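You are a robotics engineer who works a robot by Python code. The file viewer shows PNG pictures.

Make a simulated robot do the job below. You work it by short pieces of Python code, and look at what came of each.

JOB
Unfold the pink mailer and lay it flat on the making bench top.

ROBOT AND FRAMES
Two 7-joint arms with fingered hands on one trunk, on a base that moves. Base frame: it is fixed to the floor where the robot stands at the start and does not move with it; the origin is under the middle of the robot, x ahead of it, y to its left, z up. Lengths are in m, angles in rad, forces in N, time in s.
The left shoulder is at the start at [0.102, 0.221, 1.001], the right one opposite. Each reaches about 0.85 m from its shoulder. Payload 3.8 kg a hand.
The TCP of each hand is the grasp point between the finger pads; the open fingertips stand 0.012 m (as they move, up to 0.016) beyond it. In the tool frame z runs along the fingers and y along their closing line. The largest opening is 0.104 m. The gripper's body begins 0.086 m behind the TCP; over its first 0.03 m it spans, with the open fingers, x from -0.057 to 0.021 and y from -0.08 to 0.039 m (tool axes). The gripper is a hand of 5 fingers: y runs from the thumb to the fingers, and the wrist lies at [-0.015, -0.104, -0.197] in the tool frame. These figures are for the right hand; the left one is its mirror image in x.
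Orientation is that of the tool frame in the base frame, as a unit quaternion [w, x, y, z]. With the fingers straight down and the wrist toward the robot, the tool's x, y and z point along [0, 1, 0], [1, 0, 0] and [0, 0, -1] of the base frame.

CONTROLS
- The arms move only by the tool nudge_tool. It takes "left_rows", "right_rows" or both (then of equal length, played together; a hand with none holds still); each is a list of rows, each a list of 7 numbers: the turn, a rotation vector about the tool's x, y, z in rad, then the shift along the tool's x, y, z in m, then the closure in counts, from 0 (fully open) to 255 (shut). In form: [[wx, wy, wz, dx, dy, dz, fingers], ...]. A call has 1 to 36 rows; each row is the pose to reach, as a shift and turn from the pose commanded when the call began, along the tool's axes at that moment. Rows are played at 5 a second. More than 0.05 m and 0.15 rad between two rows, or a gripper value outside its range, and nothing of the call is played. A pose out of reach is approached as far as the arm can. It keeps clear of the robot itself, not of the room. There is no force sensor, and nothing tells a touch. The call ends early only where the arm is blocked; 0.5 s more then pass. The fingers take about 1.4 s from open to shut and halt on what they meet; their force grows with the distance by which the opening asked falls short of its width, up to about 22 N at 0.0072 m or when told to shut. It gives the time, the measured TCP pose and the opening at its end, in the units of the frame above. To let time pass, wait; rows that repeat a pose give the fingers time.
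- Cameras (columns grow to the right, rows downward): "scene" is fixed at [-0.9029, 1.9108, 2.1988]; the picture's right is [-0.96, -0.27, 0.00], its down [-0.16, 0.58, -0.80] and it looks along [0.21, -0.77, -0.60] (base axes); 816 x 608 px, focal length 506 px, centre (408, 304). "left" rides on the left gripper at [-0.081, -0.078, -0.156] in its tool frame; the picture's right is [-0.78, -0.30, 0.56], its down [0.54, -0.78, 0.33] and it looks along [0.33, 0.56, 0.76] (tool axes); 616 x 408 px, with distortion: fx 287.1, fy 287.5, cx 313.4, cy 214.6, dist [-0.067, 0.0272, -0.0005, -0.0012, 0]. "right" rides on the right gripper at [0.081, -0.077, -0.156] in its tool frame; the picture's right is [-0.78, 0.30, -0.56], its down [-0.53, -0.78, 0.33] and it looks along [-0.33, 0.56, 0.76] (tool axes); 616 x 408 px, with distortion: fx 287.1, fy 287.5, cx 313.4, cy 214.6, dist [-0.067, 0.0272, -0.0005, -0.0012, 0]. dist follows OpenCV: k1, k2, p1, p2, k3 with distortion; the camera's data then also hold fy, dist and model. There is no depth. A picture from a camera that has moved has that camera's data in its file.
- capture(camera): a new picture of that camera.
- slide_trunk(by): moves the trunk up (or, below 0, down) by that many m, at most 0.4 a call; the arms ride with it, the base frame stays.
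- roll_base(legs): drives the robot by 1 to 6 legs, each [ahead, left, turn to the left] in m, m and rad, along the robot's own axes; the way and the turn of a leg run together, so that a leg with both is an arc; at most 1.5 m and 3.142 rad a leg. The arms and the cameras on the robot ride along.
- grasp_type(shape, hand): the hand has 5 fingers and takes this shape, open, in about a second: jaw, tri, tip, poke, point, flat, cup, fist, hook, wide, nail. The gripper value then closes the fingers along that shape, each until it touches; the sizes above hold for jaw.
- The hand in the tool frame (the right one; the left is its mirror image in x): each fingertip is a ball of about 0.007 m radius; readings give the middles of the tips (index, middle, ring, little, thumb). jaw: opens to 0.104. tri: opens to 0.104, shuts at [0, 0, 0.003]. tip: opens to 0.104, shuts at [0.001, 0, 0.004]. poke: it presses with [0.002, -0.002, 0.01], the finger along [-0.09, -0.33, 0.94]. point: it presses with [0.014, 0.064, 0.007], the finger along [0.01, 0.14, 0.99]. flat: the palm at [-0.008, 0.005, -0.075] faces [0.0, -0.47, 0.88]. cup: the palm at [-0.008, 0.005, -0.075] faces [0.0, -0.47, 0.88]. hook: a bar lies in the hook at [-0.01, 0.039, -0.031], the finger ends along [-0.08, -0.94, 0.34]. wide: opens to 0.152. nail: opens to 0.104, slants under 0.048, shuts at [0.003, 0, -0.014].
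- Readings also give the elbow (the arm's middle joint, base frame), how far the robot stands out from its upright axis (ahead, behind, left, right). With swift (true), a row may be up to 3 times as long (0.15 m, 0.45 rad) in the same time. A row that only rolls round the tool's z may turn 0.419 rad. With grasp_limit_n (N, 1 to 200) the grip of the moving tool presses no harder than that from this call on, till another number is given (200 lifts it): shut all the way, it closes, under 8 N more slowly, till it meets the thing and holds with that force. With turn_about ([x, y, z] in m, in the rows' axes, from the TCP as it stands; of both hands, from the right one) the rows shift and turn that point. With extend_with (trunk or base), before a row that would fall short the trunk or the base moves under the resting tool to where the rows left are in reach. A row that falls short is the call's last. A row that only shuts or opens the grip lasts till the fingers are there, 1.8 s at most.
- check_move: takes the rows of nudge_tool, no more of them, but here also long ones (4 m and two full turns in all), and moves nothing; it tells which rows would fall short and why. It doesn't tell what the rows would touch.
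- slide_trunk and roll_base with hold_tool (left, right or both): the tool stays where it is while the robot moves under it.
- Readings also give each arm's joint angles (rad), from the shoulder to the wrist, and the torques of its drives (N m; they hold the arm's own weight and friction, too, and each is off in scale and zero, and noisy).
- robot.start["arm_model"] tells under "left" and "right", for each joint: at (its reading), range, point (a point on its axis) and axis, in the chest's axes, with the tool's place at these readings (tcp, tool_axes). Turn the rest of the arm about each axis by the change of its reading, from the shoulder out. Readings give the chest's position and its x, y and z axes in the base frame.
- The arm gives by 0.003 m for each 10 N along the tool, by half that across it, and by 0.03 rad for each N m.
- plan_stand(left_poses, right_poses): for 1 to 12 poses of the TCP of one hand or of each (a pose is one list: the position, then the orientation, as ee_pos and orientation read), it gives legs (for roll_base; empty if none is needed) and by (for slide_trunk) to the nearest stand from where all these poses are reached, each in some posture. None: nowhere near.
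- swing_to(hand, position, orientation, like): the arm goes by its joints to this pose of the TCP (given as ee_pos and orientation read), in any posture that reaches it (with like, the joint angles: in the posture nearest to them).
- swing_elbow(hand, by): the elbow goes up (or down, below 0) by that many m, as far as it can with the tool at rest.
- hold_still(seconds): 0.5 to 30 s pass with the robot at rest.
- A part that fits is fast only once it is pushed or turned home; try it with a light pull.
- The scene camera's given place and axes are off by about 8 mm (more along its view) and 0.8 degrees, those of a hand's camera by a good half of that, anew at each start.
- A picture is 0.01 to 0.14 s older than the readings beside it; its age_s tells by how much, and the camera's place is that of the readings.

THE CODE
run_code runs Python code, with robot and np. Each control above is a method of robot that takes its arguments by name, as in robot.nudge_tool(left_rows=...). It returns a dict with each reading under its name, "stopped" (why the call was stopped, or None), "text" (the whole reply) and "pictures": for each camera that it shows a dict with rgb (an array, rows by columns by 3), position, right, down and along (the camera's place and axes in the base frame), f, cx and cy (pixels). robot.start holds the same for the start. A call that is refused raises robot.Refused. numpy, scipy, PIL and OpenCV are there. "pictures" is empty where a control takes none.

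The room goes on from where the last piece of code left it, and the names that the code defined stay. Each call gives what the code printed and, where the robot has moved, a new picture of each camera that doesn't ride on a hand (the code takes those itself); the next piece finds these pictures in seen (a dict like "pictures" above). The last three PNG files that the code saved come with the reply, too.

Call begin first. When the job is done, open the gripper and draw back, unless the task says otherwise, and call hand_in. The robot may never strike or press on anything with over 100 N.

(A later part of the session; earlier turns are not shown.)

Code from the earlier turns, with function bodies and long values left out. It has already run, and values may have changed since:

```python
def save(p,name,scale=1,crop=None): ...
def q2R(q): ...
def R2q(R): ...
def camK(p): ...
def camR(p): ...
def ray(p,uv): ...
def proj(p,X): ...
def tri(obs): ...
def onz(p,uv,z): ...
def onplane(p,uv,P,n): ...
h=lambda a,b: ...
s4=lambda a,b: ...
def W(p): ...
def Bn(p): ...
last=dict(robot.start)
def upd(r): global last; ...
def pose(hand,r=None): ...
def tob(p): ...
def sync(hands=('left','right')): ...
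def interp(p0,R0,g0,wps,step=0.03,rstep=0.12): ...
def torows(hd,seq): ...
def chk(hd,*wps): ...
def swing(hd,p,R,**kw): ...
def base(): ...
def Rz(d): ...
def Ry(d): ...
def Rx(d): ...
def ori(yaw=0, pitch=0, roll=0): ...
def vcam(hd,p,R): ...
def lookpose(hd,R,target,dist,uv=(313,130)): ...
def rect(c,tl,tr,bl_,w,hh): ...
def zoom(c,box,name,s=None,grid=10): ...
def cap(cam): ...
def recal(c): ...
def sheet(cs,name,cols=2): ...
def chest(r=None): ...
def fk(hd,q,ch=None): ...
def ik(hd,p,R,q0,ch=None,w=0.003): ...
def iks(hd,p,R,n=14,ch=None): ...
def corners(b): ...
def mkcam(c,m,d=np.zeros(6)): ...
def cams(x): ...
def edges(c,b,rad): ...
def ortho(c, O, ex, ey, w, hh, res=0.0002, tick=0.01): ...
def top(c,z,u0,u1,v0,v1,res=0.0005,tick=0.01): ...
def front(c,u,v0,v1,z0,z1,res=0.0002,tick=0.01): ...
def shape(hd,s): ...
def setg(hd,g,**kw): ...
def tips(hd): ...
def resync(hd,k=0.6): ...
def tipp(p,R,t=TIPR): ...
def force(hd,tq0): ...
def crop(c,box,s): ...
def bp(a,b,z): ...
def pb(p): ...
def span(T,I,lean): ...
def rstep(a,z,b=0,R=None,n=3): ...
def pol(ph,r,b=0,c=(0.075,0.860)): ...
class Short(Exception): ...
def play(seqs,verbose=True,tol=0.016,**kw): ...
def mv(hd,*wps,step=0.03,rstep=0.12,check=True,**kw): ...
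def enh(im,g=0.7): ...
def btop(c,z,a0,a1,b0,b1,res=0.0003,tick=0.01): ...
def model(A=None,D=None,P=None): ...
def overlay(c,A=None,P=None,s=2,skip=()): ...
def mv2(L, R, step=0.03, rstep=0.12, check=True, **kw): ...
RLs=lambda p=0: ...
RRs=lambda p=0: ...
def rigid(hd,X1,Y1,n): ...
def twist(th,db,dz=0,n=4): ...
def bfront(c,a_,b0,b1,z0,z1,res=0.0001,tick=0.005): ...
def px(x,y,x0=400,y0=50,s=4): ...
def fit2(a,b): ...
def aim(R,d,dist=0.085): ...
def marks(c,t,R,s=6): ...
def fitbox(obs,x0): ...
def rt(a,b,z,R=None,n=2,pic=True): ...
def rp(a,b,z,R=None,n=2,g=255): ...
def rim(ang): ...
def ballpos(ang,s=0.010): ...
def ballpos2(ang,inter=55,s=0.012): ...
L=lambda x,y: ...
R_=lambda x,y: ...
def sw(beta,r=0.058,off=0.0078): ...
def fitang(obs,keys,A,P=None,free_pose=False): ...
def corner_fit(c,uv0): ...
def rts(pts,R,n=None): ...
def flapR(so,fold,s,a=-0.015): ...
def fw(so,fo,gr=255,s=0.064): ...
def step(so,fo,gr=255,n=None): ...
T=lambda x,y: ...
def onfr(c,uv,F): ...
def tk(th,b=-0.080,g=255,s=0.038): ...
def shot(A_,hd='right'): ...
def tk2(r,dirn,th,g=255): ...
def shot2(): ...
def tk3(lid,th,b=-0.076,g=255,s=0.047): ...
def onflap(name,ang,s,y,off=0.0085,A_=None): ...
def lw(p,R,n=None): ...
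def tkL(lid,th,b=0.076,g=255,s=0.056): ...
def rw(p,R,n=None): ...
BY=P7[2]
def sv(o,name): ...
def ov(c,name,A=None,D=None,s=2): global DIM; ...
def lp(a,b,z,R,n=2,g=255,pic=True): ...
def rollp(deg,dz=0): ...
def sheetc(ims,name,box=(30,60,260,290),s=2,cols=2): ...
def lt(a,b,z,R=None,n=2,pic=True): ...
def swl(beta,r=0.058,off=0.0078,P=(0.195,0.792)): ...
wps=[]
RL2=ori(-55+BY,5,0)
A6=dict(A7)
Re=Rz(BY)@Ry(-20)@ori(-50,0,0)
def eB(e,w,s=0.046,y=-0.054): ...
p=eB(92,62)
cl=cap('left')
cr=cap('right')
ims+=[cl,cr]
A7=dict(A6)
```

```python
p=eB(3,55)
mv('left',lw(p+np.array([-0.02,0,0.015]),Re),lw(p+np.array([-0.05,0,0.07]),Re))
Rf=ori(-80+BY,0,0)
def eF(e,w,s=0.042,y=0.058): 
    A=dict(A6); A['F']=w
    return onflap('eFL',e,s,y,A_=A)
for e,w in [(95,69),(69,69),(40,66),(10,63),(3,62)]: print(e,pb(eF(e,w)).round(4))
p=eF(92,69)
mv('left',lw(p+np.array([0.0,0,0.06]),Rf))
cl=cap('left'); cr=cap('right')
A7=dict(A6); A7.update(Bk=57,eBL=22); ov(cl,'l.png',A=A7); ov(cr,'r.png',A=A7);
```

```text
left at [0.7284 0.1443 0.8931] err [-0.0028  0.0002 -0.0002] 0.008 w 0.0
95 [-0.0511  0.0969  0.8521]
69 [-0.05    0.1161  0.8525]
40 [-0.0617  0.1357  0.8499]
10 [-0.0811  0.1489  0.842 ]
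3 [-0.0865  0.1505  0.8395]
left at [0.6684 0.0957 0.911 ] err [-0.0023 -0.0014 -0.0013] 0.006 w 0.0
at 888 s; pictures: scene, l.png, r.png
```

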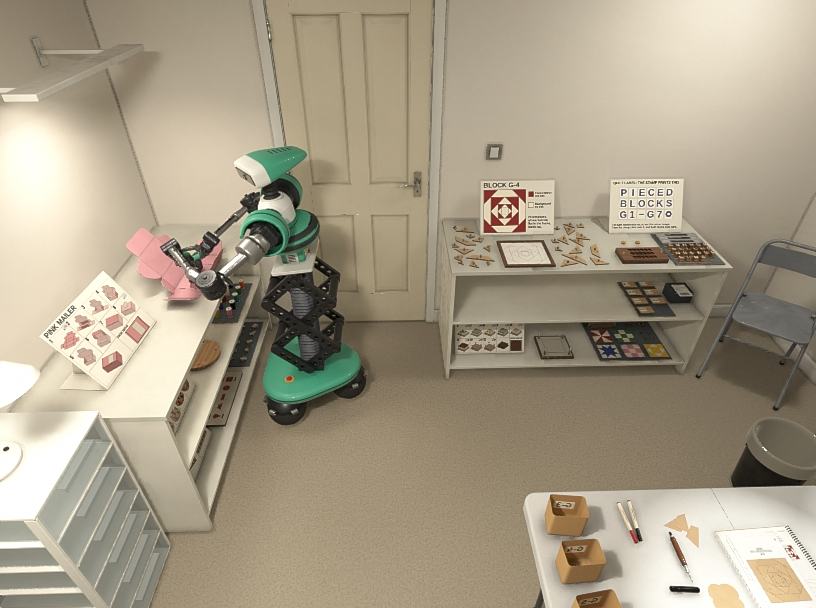

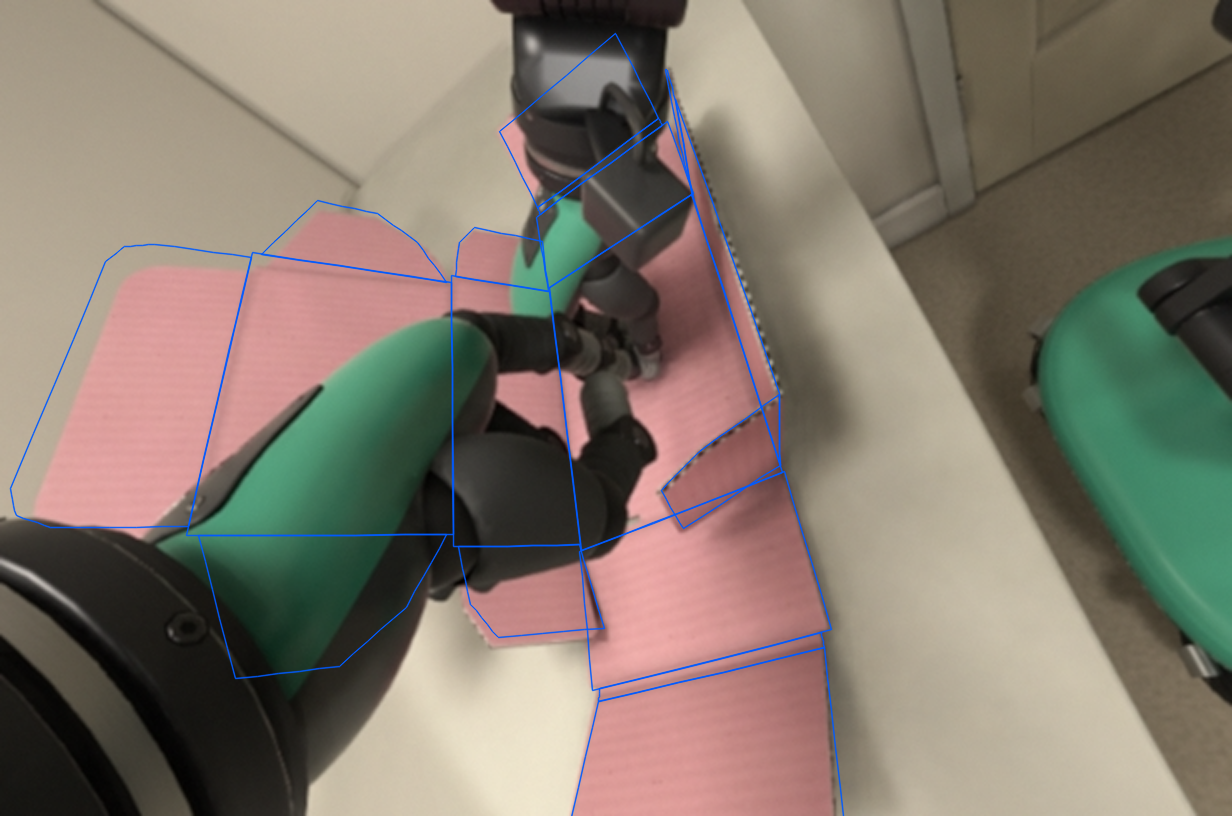

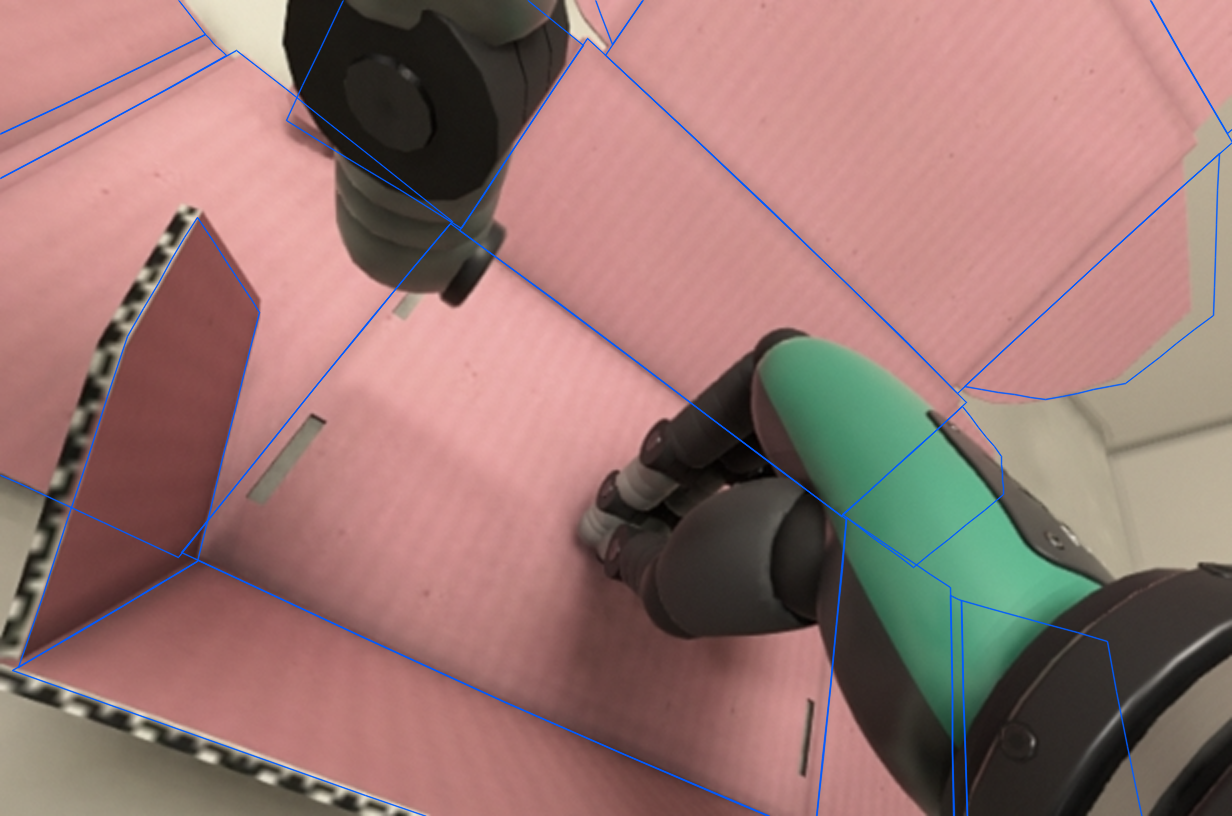

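```python
A6=dict(A7); A6.update(Bk=55,eBL=18,lid=-3)
ims=[]
mv('left',lw(eF(88,69),Rf,2),*[lw(eF(e,w),Rf,2) for e,w in [(70,69),(55,68),(40,66)]])
ims+=[cap('left'),cap('right')]
mv('left',*[lw(eF(e,w),Rf,2) for e,w in [(25,64),(12,63),(0,62)]])
cl=cap('left'); cr=cap('right'); ims+=[cl,cr]
sheet(ims,'s.png')
A7=dict(A6); A7.update(F=62,eFL=0); ov(cl,'l.png',A=A7);
```

```text
left at [0.6583 0.1323 0.8482] err [-0.0016 -0.0015 -0.0017] 0.007 w 0.0
left at [0.6314 0.1503 0.8376] err [-0.002   0.0009 -0.0009] 0.01 w 0.0962
at 891 s; pictures: scene, s.png, l.png
```

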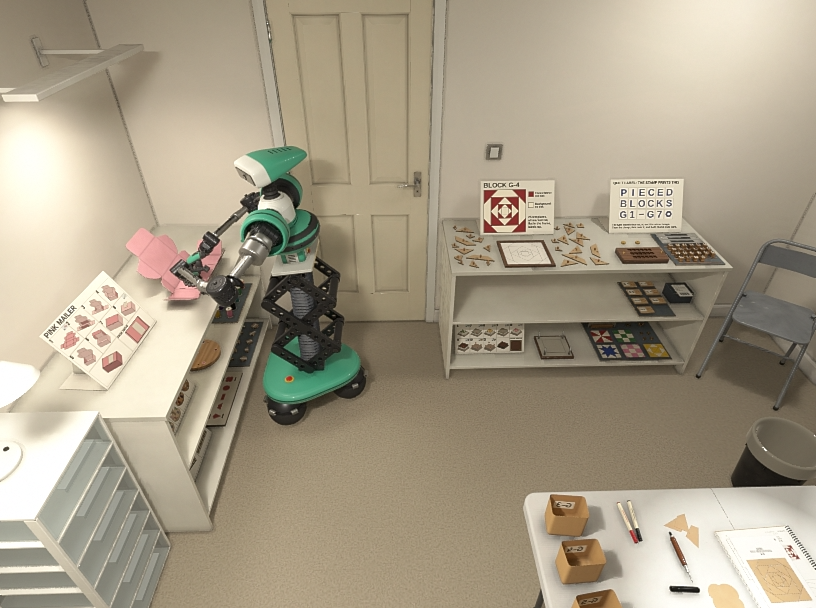

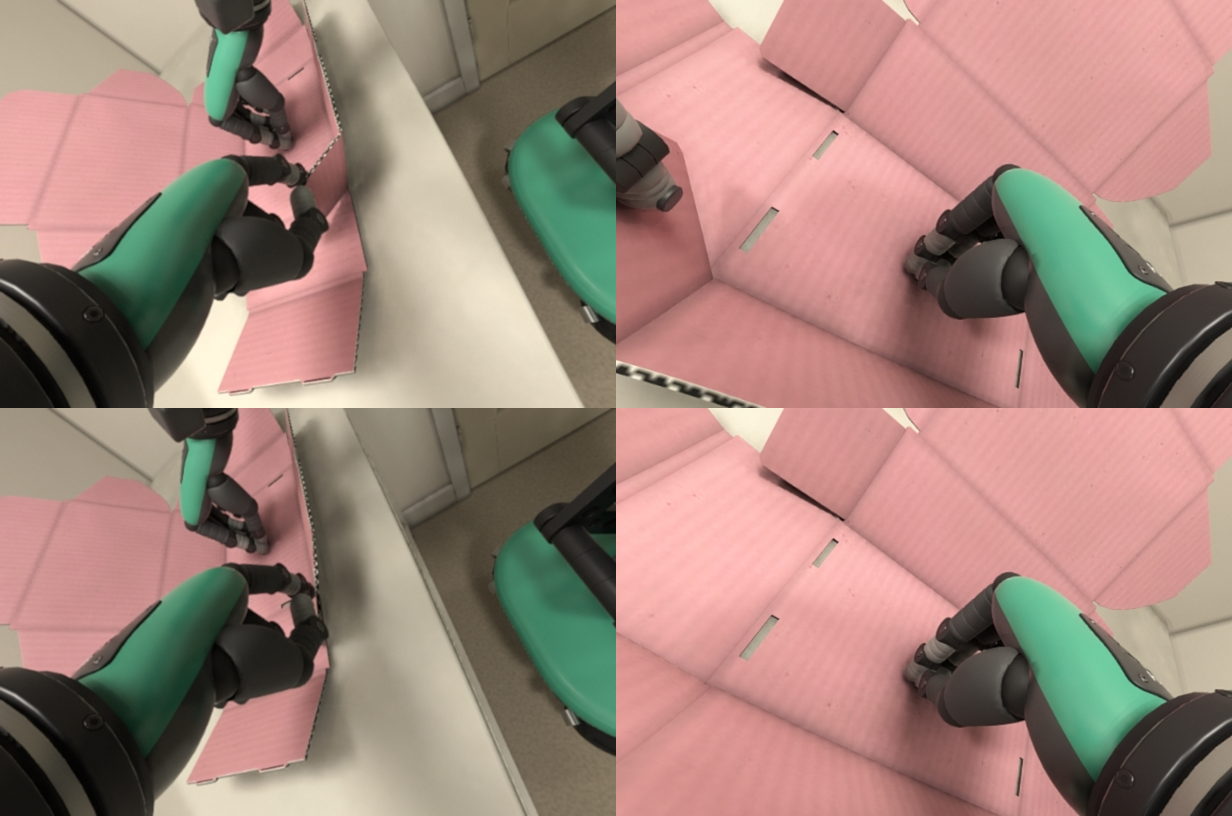

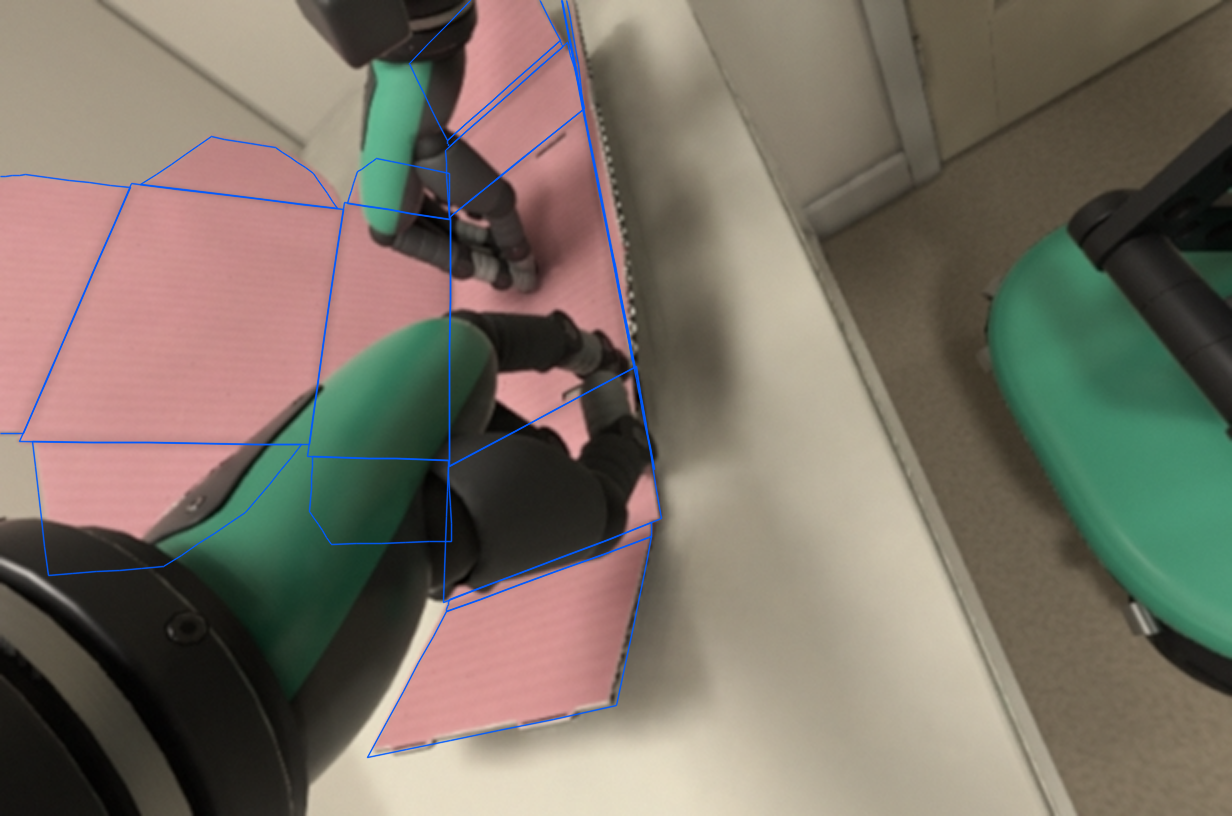

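```python
p=eF(0,62)
mv('left',lw(p+np.array([0.012,0,0.012]),Rf),lw(p+np.array([0.035,0.0,0.08]),Rf))
A6.update(F=65,eFL=17)
def earpose(w,e,s=0.046,y=0.052,rho=45,back=0.0,wb=0,eb=0):
    def fr(w,e):
        w_,e_=np.radians(w),np.radians(e)
        up=np.array([np.cos(w_),0,np.sin(w_)]); no=np.array([np.sin(w_),0,-np.cos(w_)]); b=np.array([0,1.,0])
        d=np.cos(e_)*b-np.sin(e_)*no; n=np.cos(e_)*no+np.sin(e_)*b
        return up,d,n
    up,d,n=fr(w,e)
    p=np.array([0.0687,0.109,0.783])+y*up+s*d
    up,d,n=fr(w+wb,e+eb)
    z=-(np.cos(np.radians(rho))*up+np.sin(np.radians(rho))*d)
    R=np.column_stack([np.cross(n,z),n,z])
    return bp(*(p-back*z)),Rz(BY)@R
pre=earpose(55,18,back=0.06)
print(pre[0],pre[1].round(2))
chk('left',(bp(0.0,0.2,0.95),ori(-40,0,0),0),(pre[0]+[0,0,0.04],pre[1],0),(*pre,0),(*earpose(55,18),0),(*earpose(86,18),0),(*earpose(86,-20),0))
for P in [pre,earpose(55,18),earpose(86,18),earpose(86,-20)]:
    r_=ik('left',P[0],P[1],np.array(last['left_joint angles'])); o=fk('left',r_[0]); print(r_[0].round(2),round(r_[1],4),'elb',o[2][3].round(2),'wr',o[2][5].round(3),'cam',(P[0]+P[1]@np.array([-0.081,-0.078,-0.156])).round(3))
pr,Rr=pose('right'); print('right cam',pr+Rr@np.array([0.081,-0.077,-0.156]))
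```

```text
left at [0.6656 0.1509 0.917 ] err [-0.0028  0.0015 -0.0015] 0.006 w 0.0962
[0.8194 0.1243 0.876 ] [[-0.58  0.78 -0.23]
 [ 0.68  0.3  -0.67]
 [-0.45 -0.55 -0.7 ]]
every row is in reach
left fingertips at the last pose, as now bent (base frame): [[0.804, 0.311, 0.839], [0.739, 0.372, 0.865], [0.736, 0.386, 0.859], [0.737, 0.398, 0.853], [0.775, 0.329, 0.862]]
[ 1.24  0.64 -1.17  1.28  1.36 -1.14  1.23] 0.0 elb [0.48 0.39 1.07] wr [0.775 0.235 1.065] cam [0.842 0.15  1.065]
[ 1.14  0.57 -1.16  1.29  1.24 -1.09  1.3 ] 0.0 elb [0.48 0.37 1.05] wr [0.761 0.195 1.023] cam [0.828 0.11  1.023]
[ 0.57  0.65 -0.73  1.78  0.52 -0.8   1.39] 0.0 elb [0.38 0.39 0.96] wr [0.641 0.196 0.975] cam [0.698 0.111 1.009]
[ 0.87  0.46 -0.7   1.11  1.55 -0.99  0.02] 0.0 elb [0.45 0.35 0.99] wr [0.77  0.261 0.966] cam [0.764 0.16  1.005]
right cam [0.6267 0.0258 0.949 ]
at 893 s; pictures: scene
```

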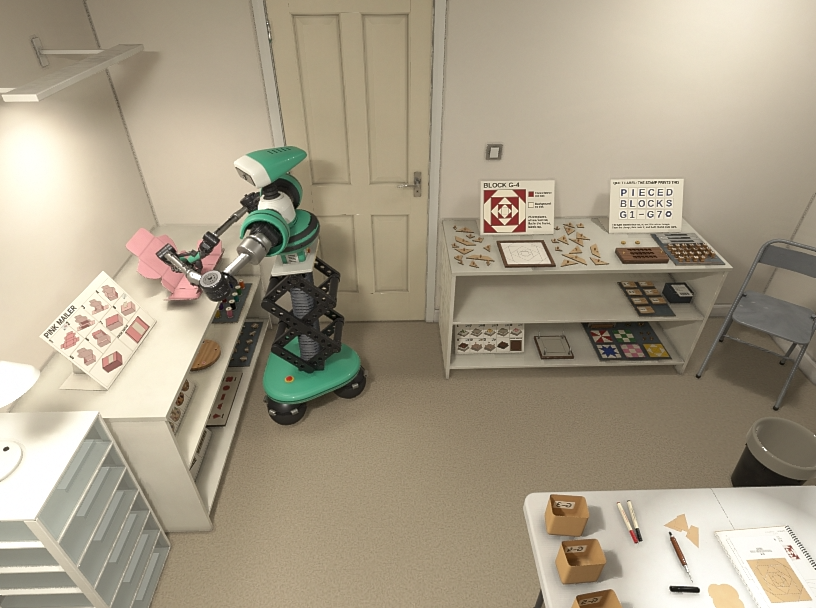

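```python
mv('left',(bp(-0.01,0.21,0.95),ori(-40,0,0),0))
shape('left','tri')
setg('left',185)
mv('left',(pre[0]+[-0.01,0.01,0.03],pre[1],185),(*pre,185))
print(last['left_fingertips'],last['left_width'])
cl=cap('left'); cr=cap('right')
ov(cl,'l.png'); ov(cr,'r.png');
```

```text
left at [0.7084 0.1421 0.9504] err [-0.0006 -0.0001  0.0004] 0.007 w 0.0962
left at [0.8167 0.1249 0.8742] err [-0.0027  0.0006 -0.0018] 0.007 w 0.0272
[[-0.0081, 0.0217, 0.0034], [0.0091, 0.021, 0.0037], [0.0246, -0.0067, -0.0539], [0.0357, -0.008, -0.0626], [-0.0003, -0.0219, 0.0033]] 0.0272
at 901 s; pictures: scene, l.png, r.png
```

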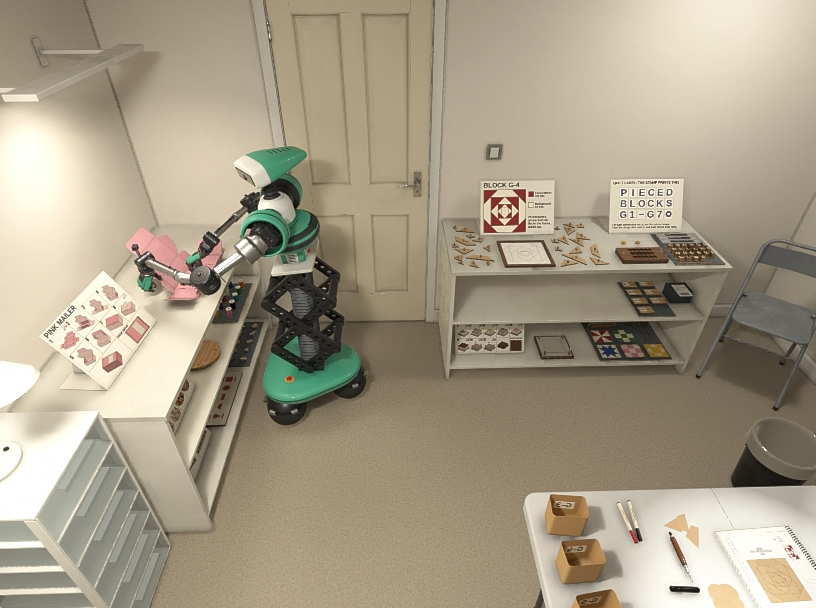

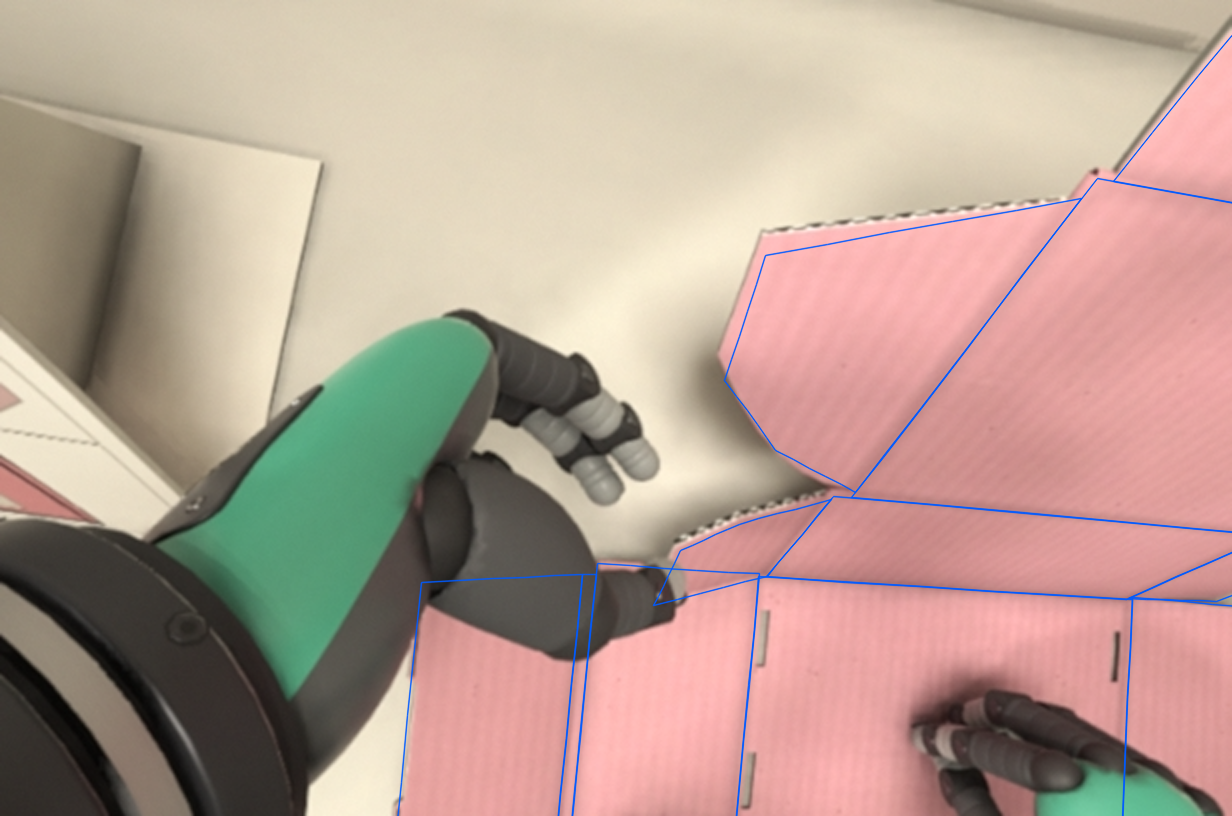

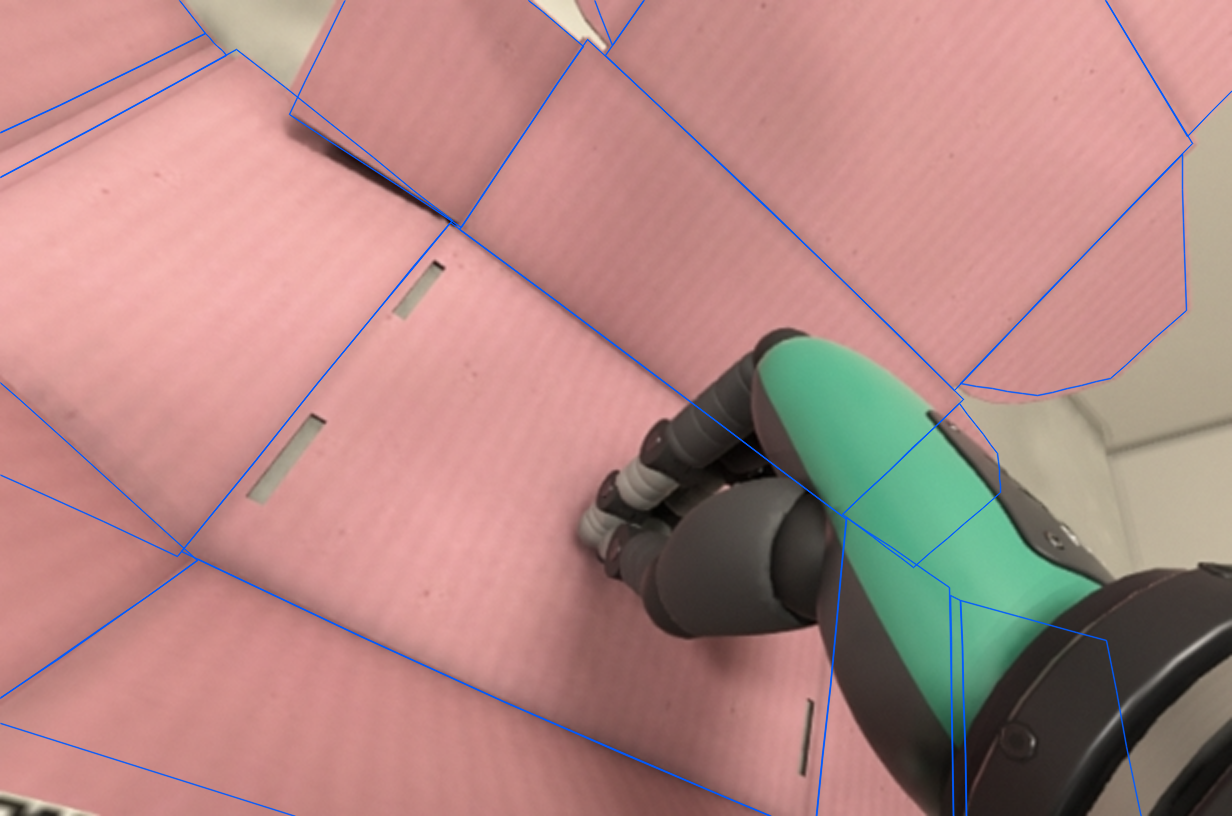

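```python
P=earpose(55,17)
mv('left',(*earpose(55,17,back=0.025),185),(P[0]+np.array([0.002,0,0.001]),P[1],185,3))
t0=np.array(last['left_joint torques'])
ims=[cap('left'),cap('right')]
setg('left',255,grasp_limit_n=12)
print(last['left_fingertips'],last['left_width'],force('left',t0))
ims+=[cap('left'),cap('right')]
sheet(ims,'s.png')
```

```text
left at [0.8046 0.0842 0.8333] err [-0.0034 -0.0001 -0.001 ] 0.007 w 0.0272
[[-0.0084, 0.0054, 0.004], [0.0087, 0.0048, 0.0042], [0.0246, -0.0071, -0.063], [0.0361, -0.0082, -0.068], [0.0, -0.0081, 0.0022]] 0.0 [-1.3 -0.1 -0.6]
at 904 s; pictures: scene, s.png
```

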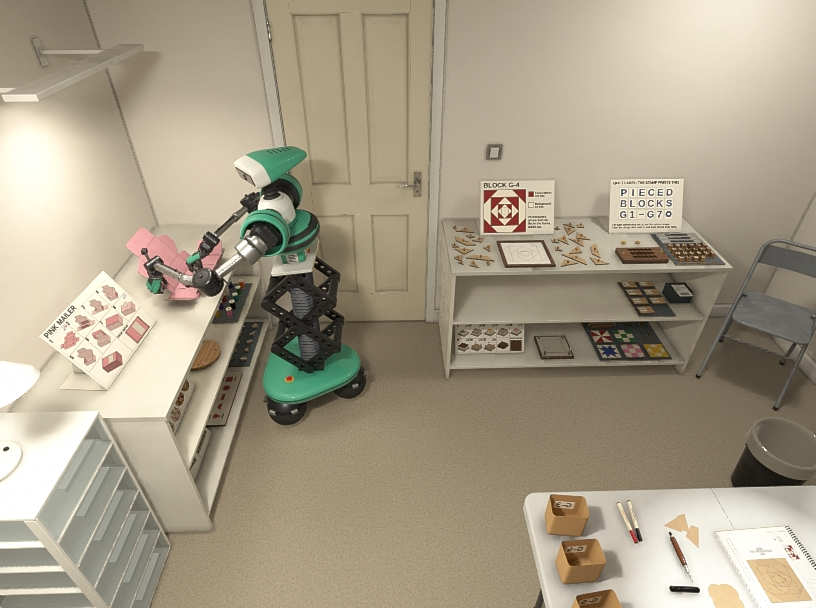

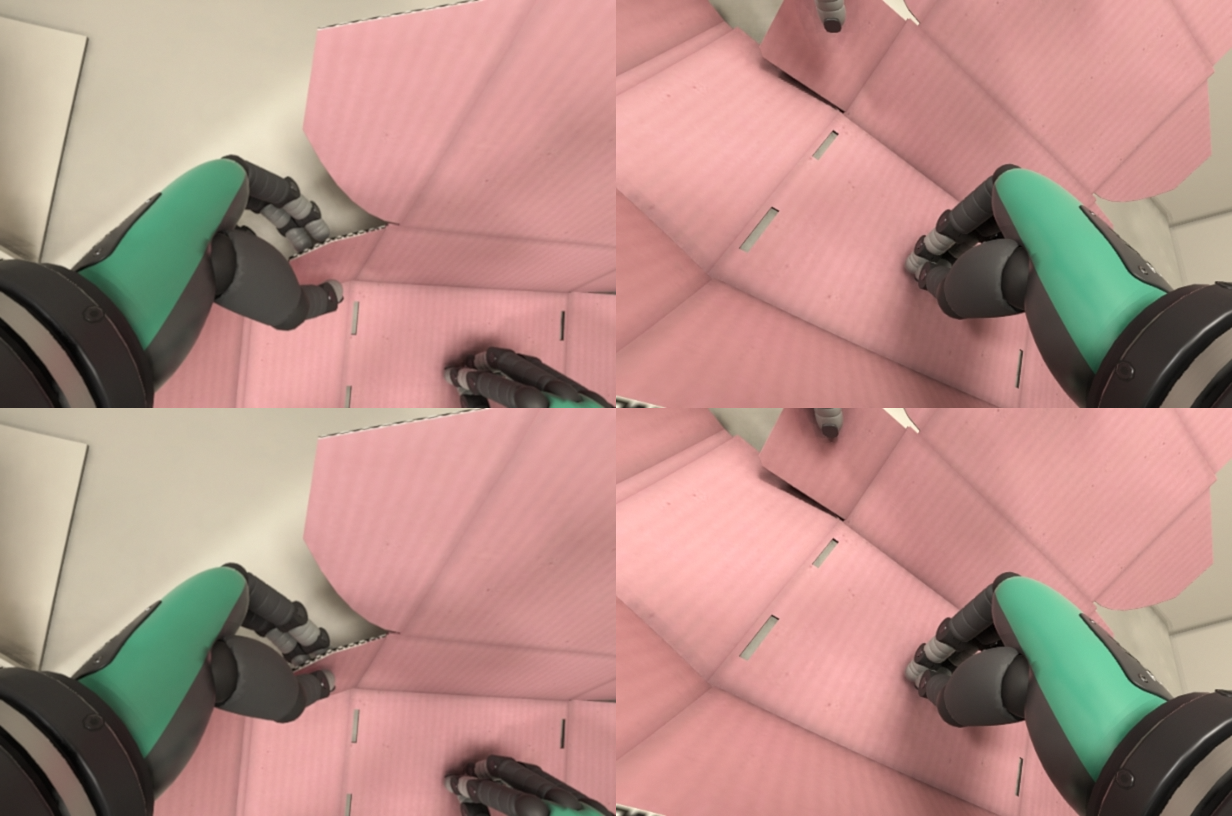

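```python
off=np.array([0.002,0,0.0005])
def ep(w,e,n=2,**k):
    P=earpose(w,e,**k); return (P[0]+off,P[1],255,n)
mv('left',ep(62,16),ep(69,15),ep(76,13),ep(82,10),ep(87,6),grasp_limit_n=20)
print(last['left_fingertips'],force('left',t0))
cl=cap('left'); cr=cap('right')
A7=dict(A6); A7.update(Bk=87,eBL=6,lid=0)
ov(cl,'l.png',A=A7); ov(cr,'r.png',A=A7);
```

```text
left at [0.785  0.087  0.8341] err [-0.0022  0.0008 -0.0016] 0.006 w 0.0
[[-0.0085, 0.0063, 0.0033], [0.0073, 0.0036, 0.0023], [0.025, -0.0054, -0.0649], [0.0371, -0.0057, -0.0693], [-0.001, -0.008, 0.0018]] [ 7.6 -5.6 -1.3]
at 907 s; pictures: scene, l.png, r.png
```

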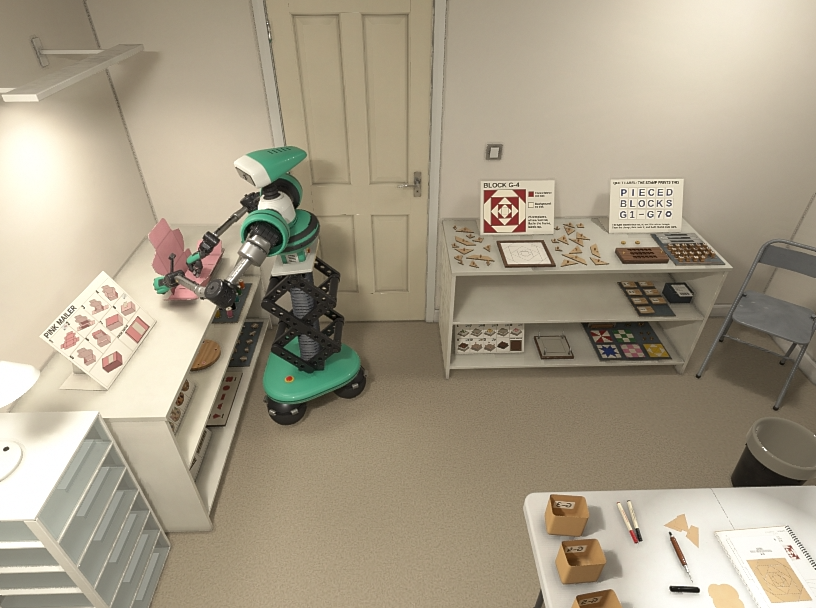

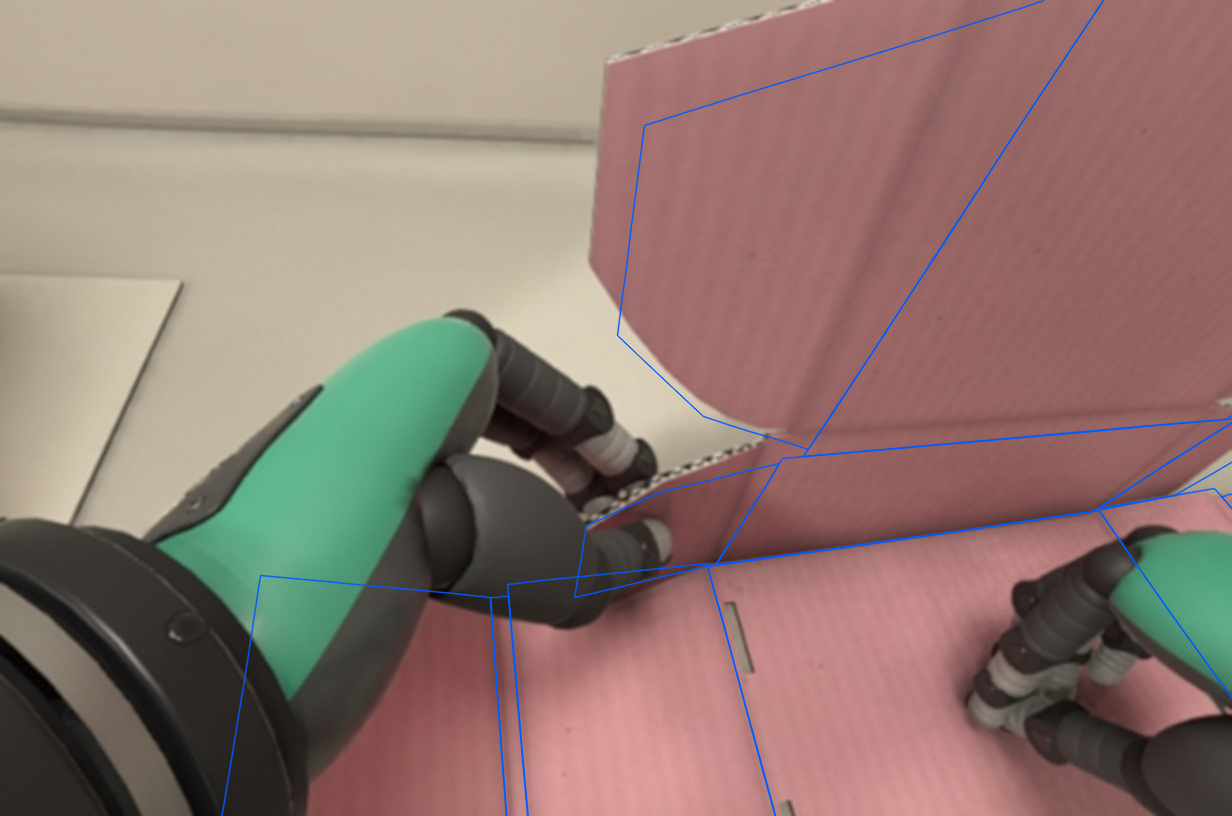

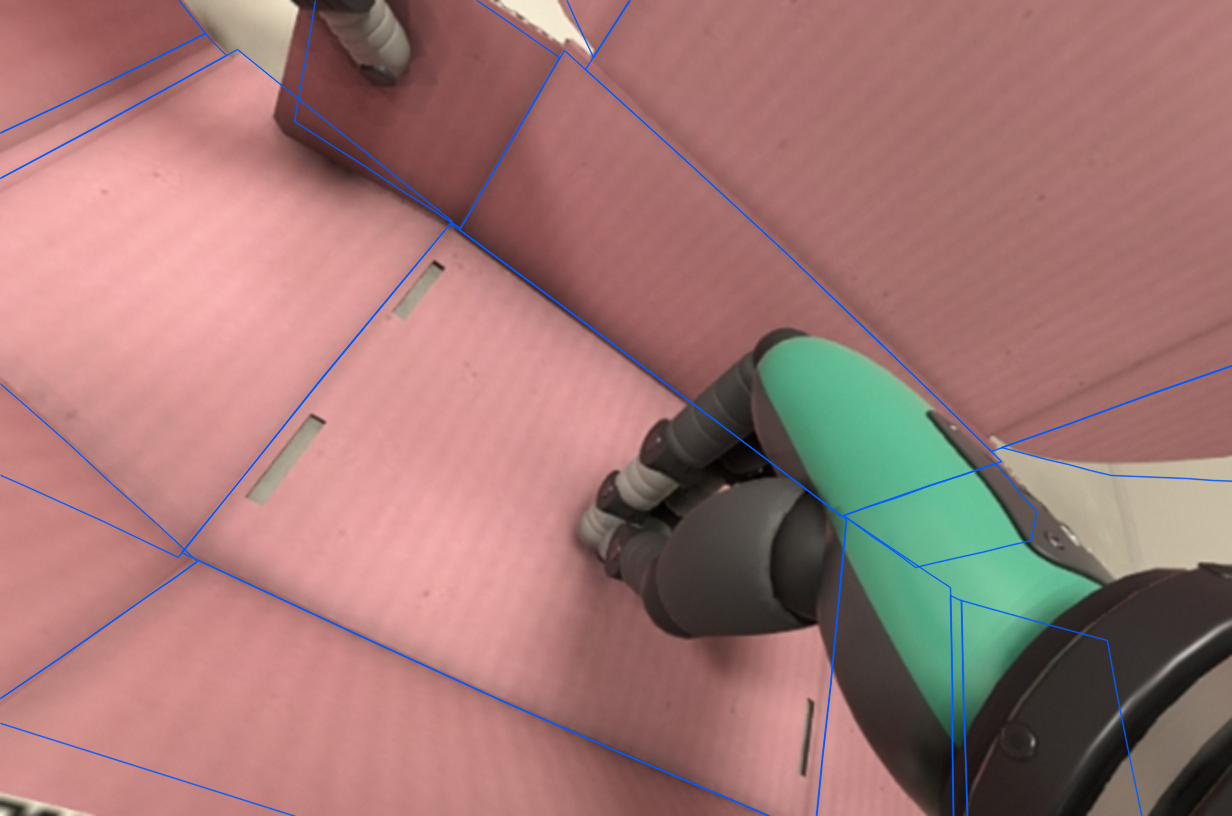

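```python
mv('left',ep(89,0,wb=3),ep(89,-8,wb=4),ep(89,-15,wb=4),ep(89,-22,wb=4))
print(last['left_fingertips'],force('left',t0))
cl=cap('left'); cr=cap('right')
A7=dict(A6); A7.update(Bk=86,eBL=-18,lid=0)
ov(cl,'l.png',A=A7); ov(cr,'r.png',A=A7);
```

```text
left at [0.8061 0.0839 0.833 ] err [-0.0012  0.0009 -0.0022] 0.006 w 0.0
[[-0.0099, 0.0036, 0.0039], [0.0076, 0.0027, 0.004], [0.0256, -0.0029, -0.0657], [0.0371, -0.0057, -0.0693], [-0.0019, -0.0083, 0.0028]] [ 2.   1.6 -3. ]
at 909 s; pictures: scene, l.png, r.png
```

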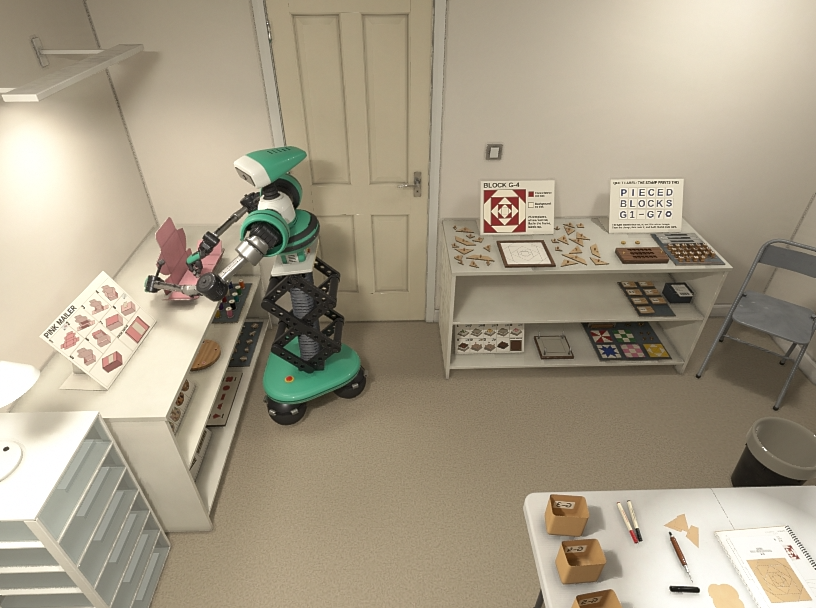

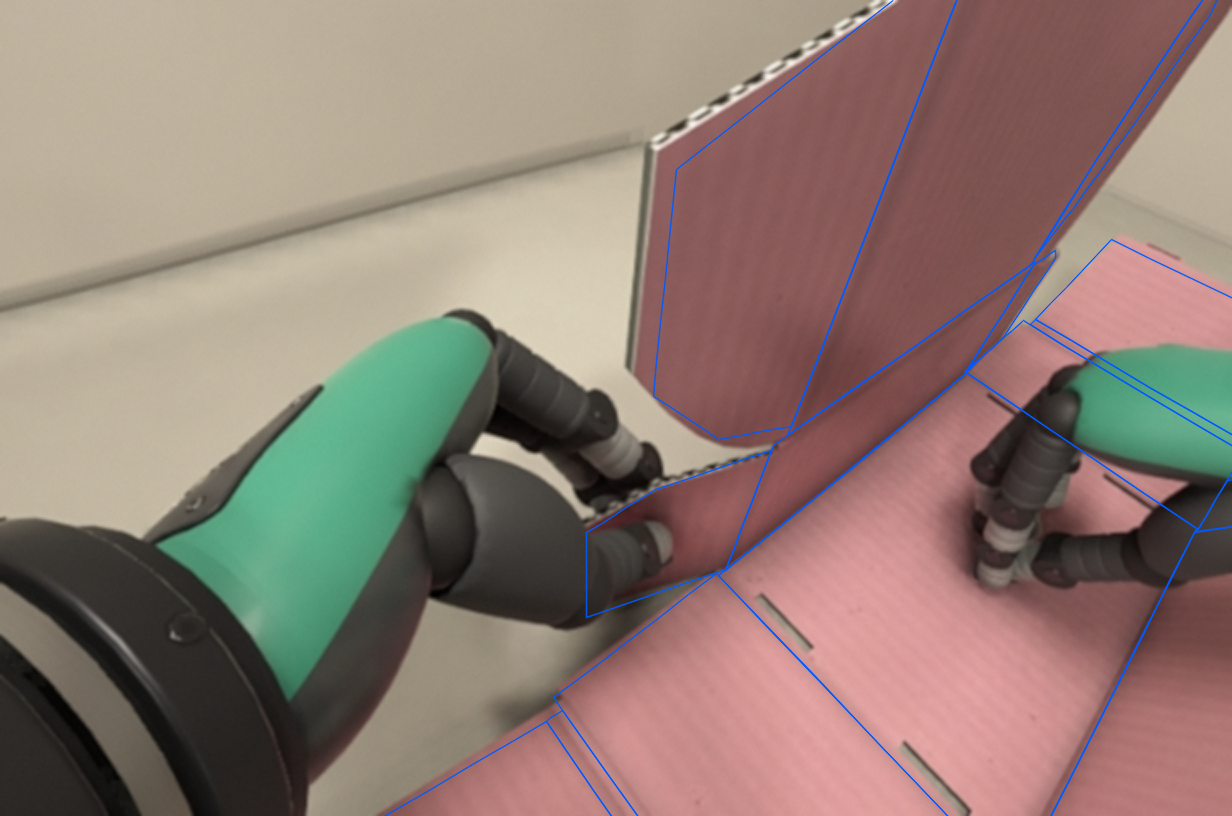

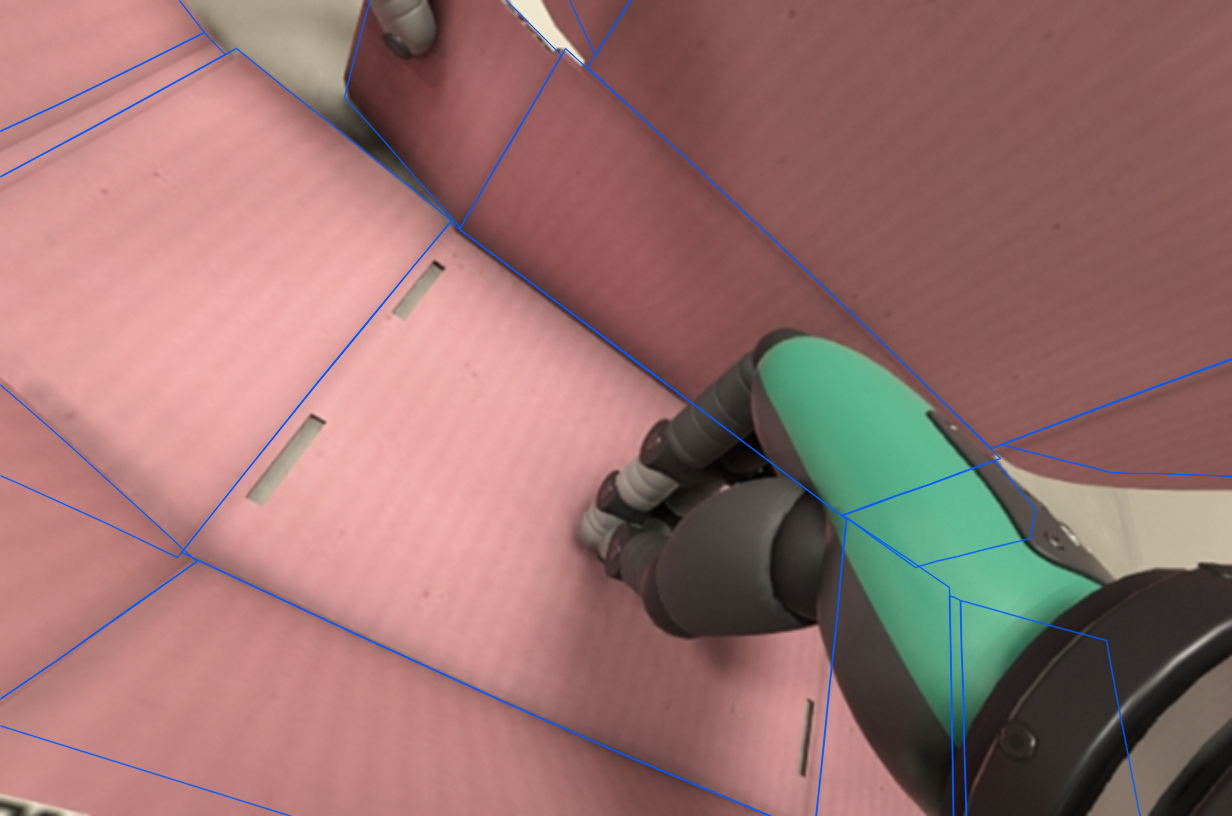

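```python
mv('left',ep(88,-13,wb=3),ep(86,-5,wb=2),ep(80,-3),ep(73,-2),ep(66,-2))
P=earpose(66,-2)
mv('left',(P[0]+off,P[1],185,4))
mv('left',(*earpose(65,-2,back=0.03),185),(*earpose(65,-2,back=0.065),185))
cl=cap('left'); cr=cap('right')
A7=dict(A6); A7.update(Bk=63,eBL=-2,lid=0)
ov(cl,'l.png',A=A7); ov(cr,'r.png',A=A7);
```

```text
left at [0.8108 0.0865 0.8296] err [-0.0011  0.0002 -0.0008] 0.007 w 0.0
left at [0.8111 0.0869 0.8298] err [-0.0008  0.0007 -0.0006] 0.007 w 0.0297
left at [0.8312 0.131  0.8691] err [-0.0008 -0.001  -0.0013] 0.007 w 0.0296
at 914 s; pictures: scene, l.png, r.png
```

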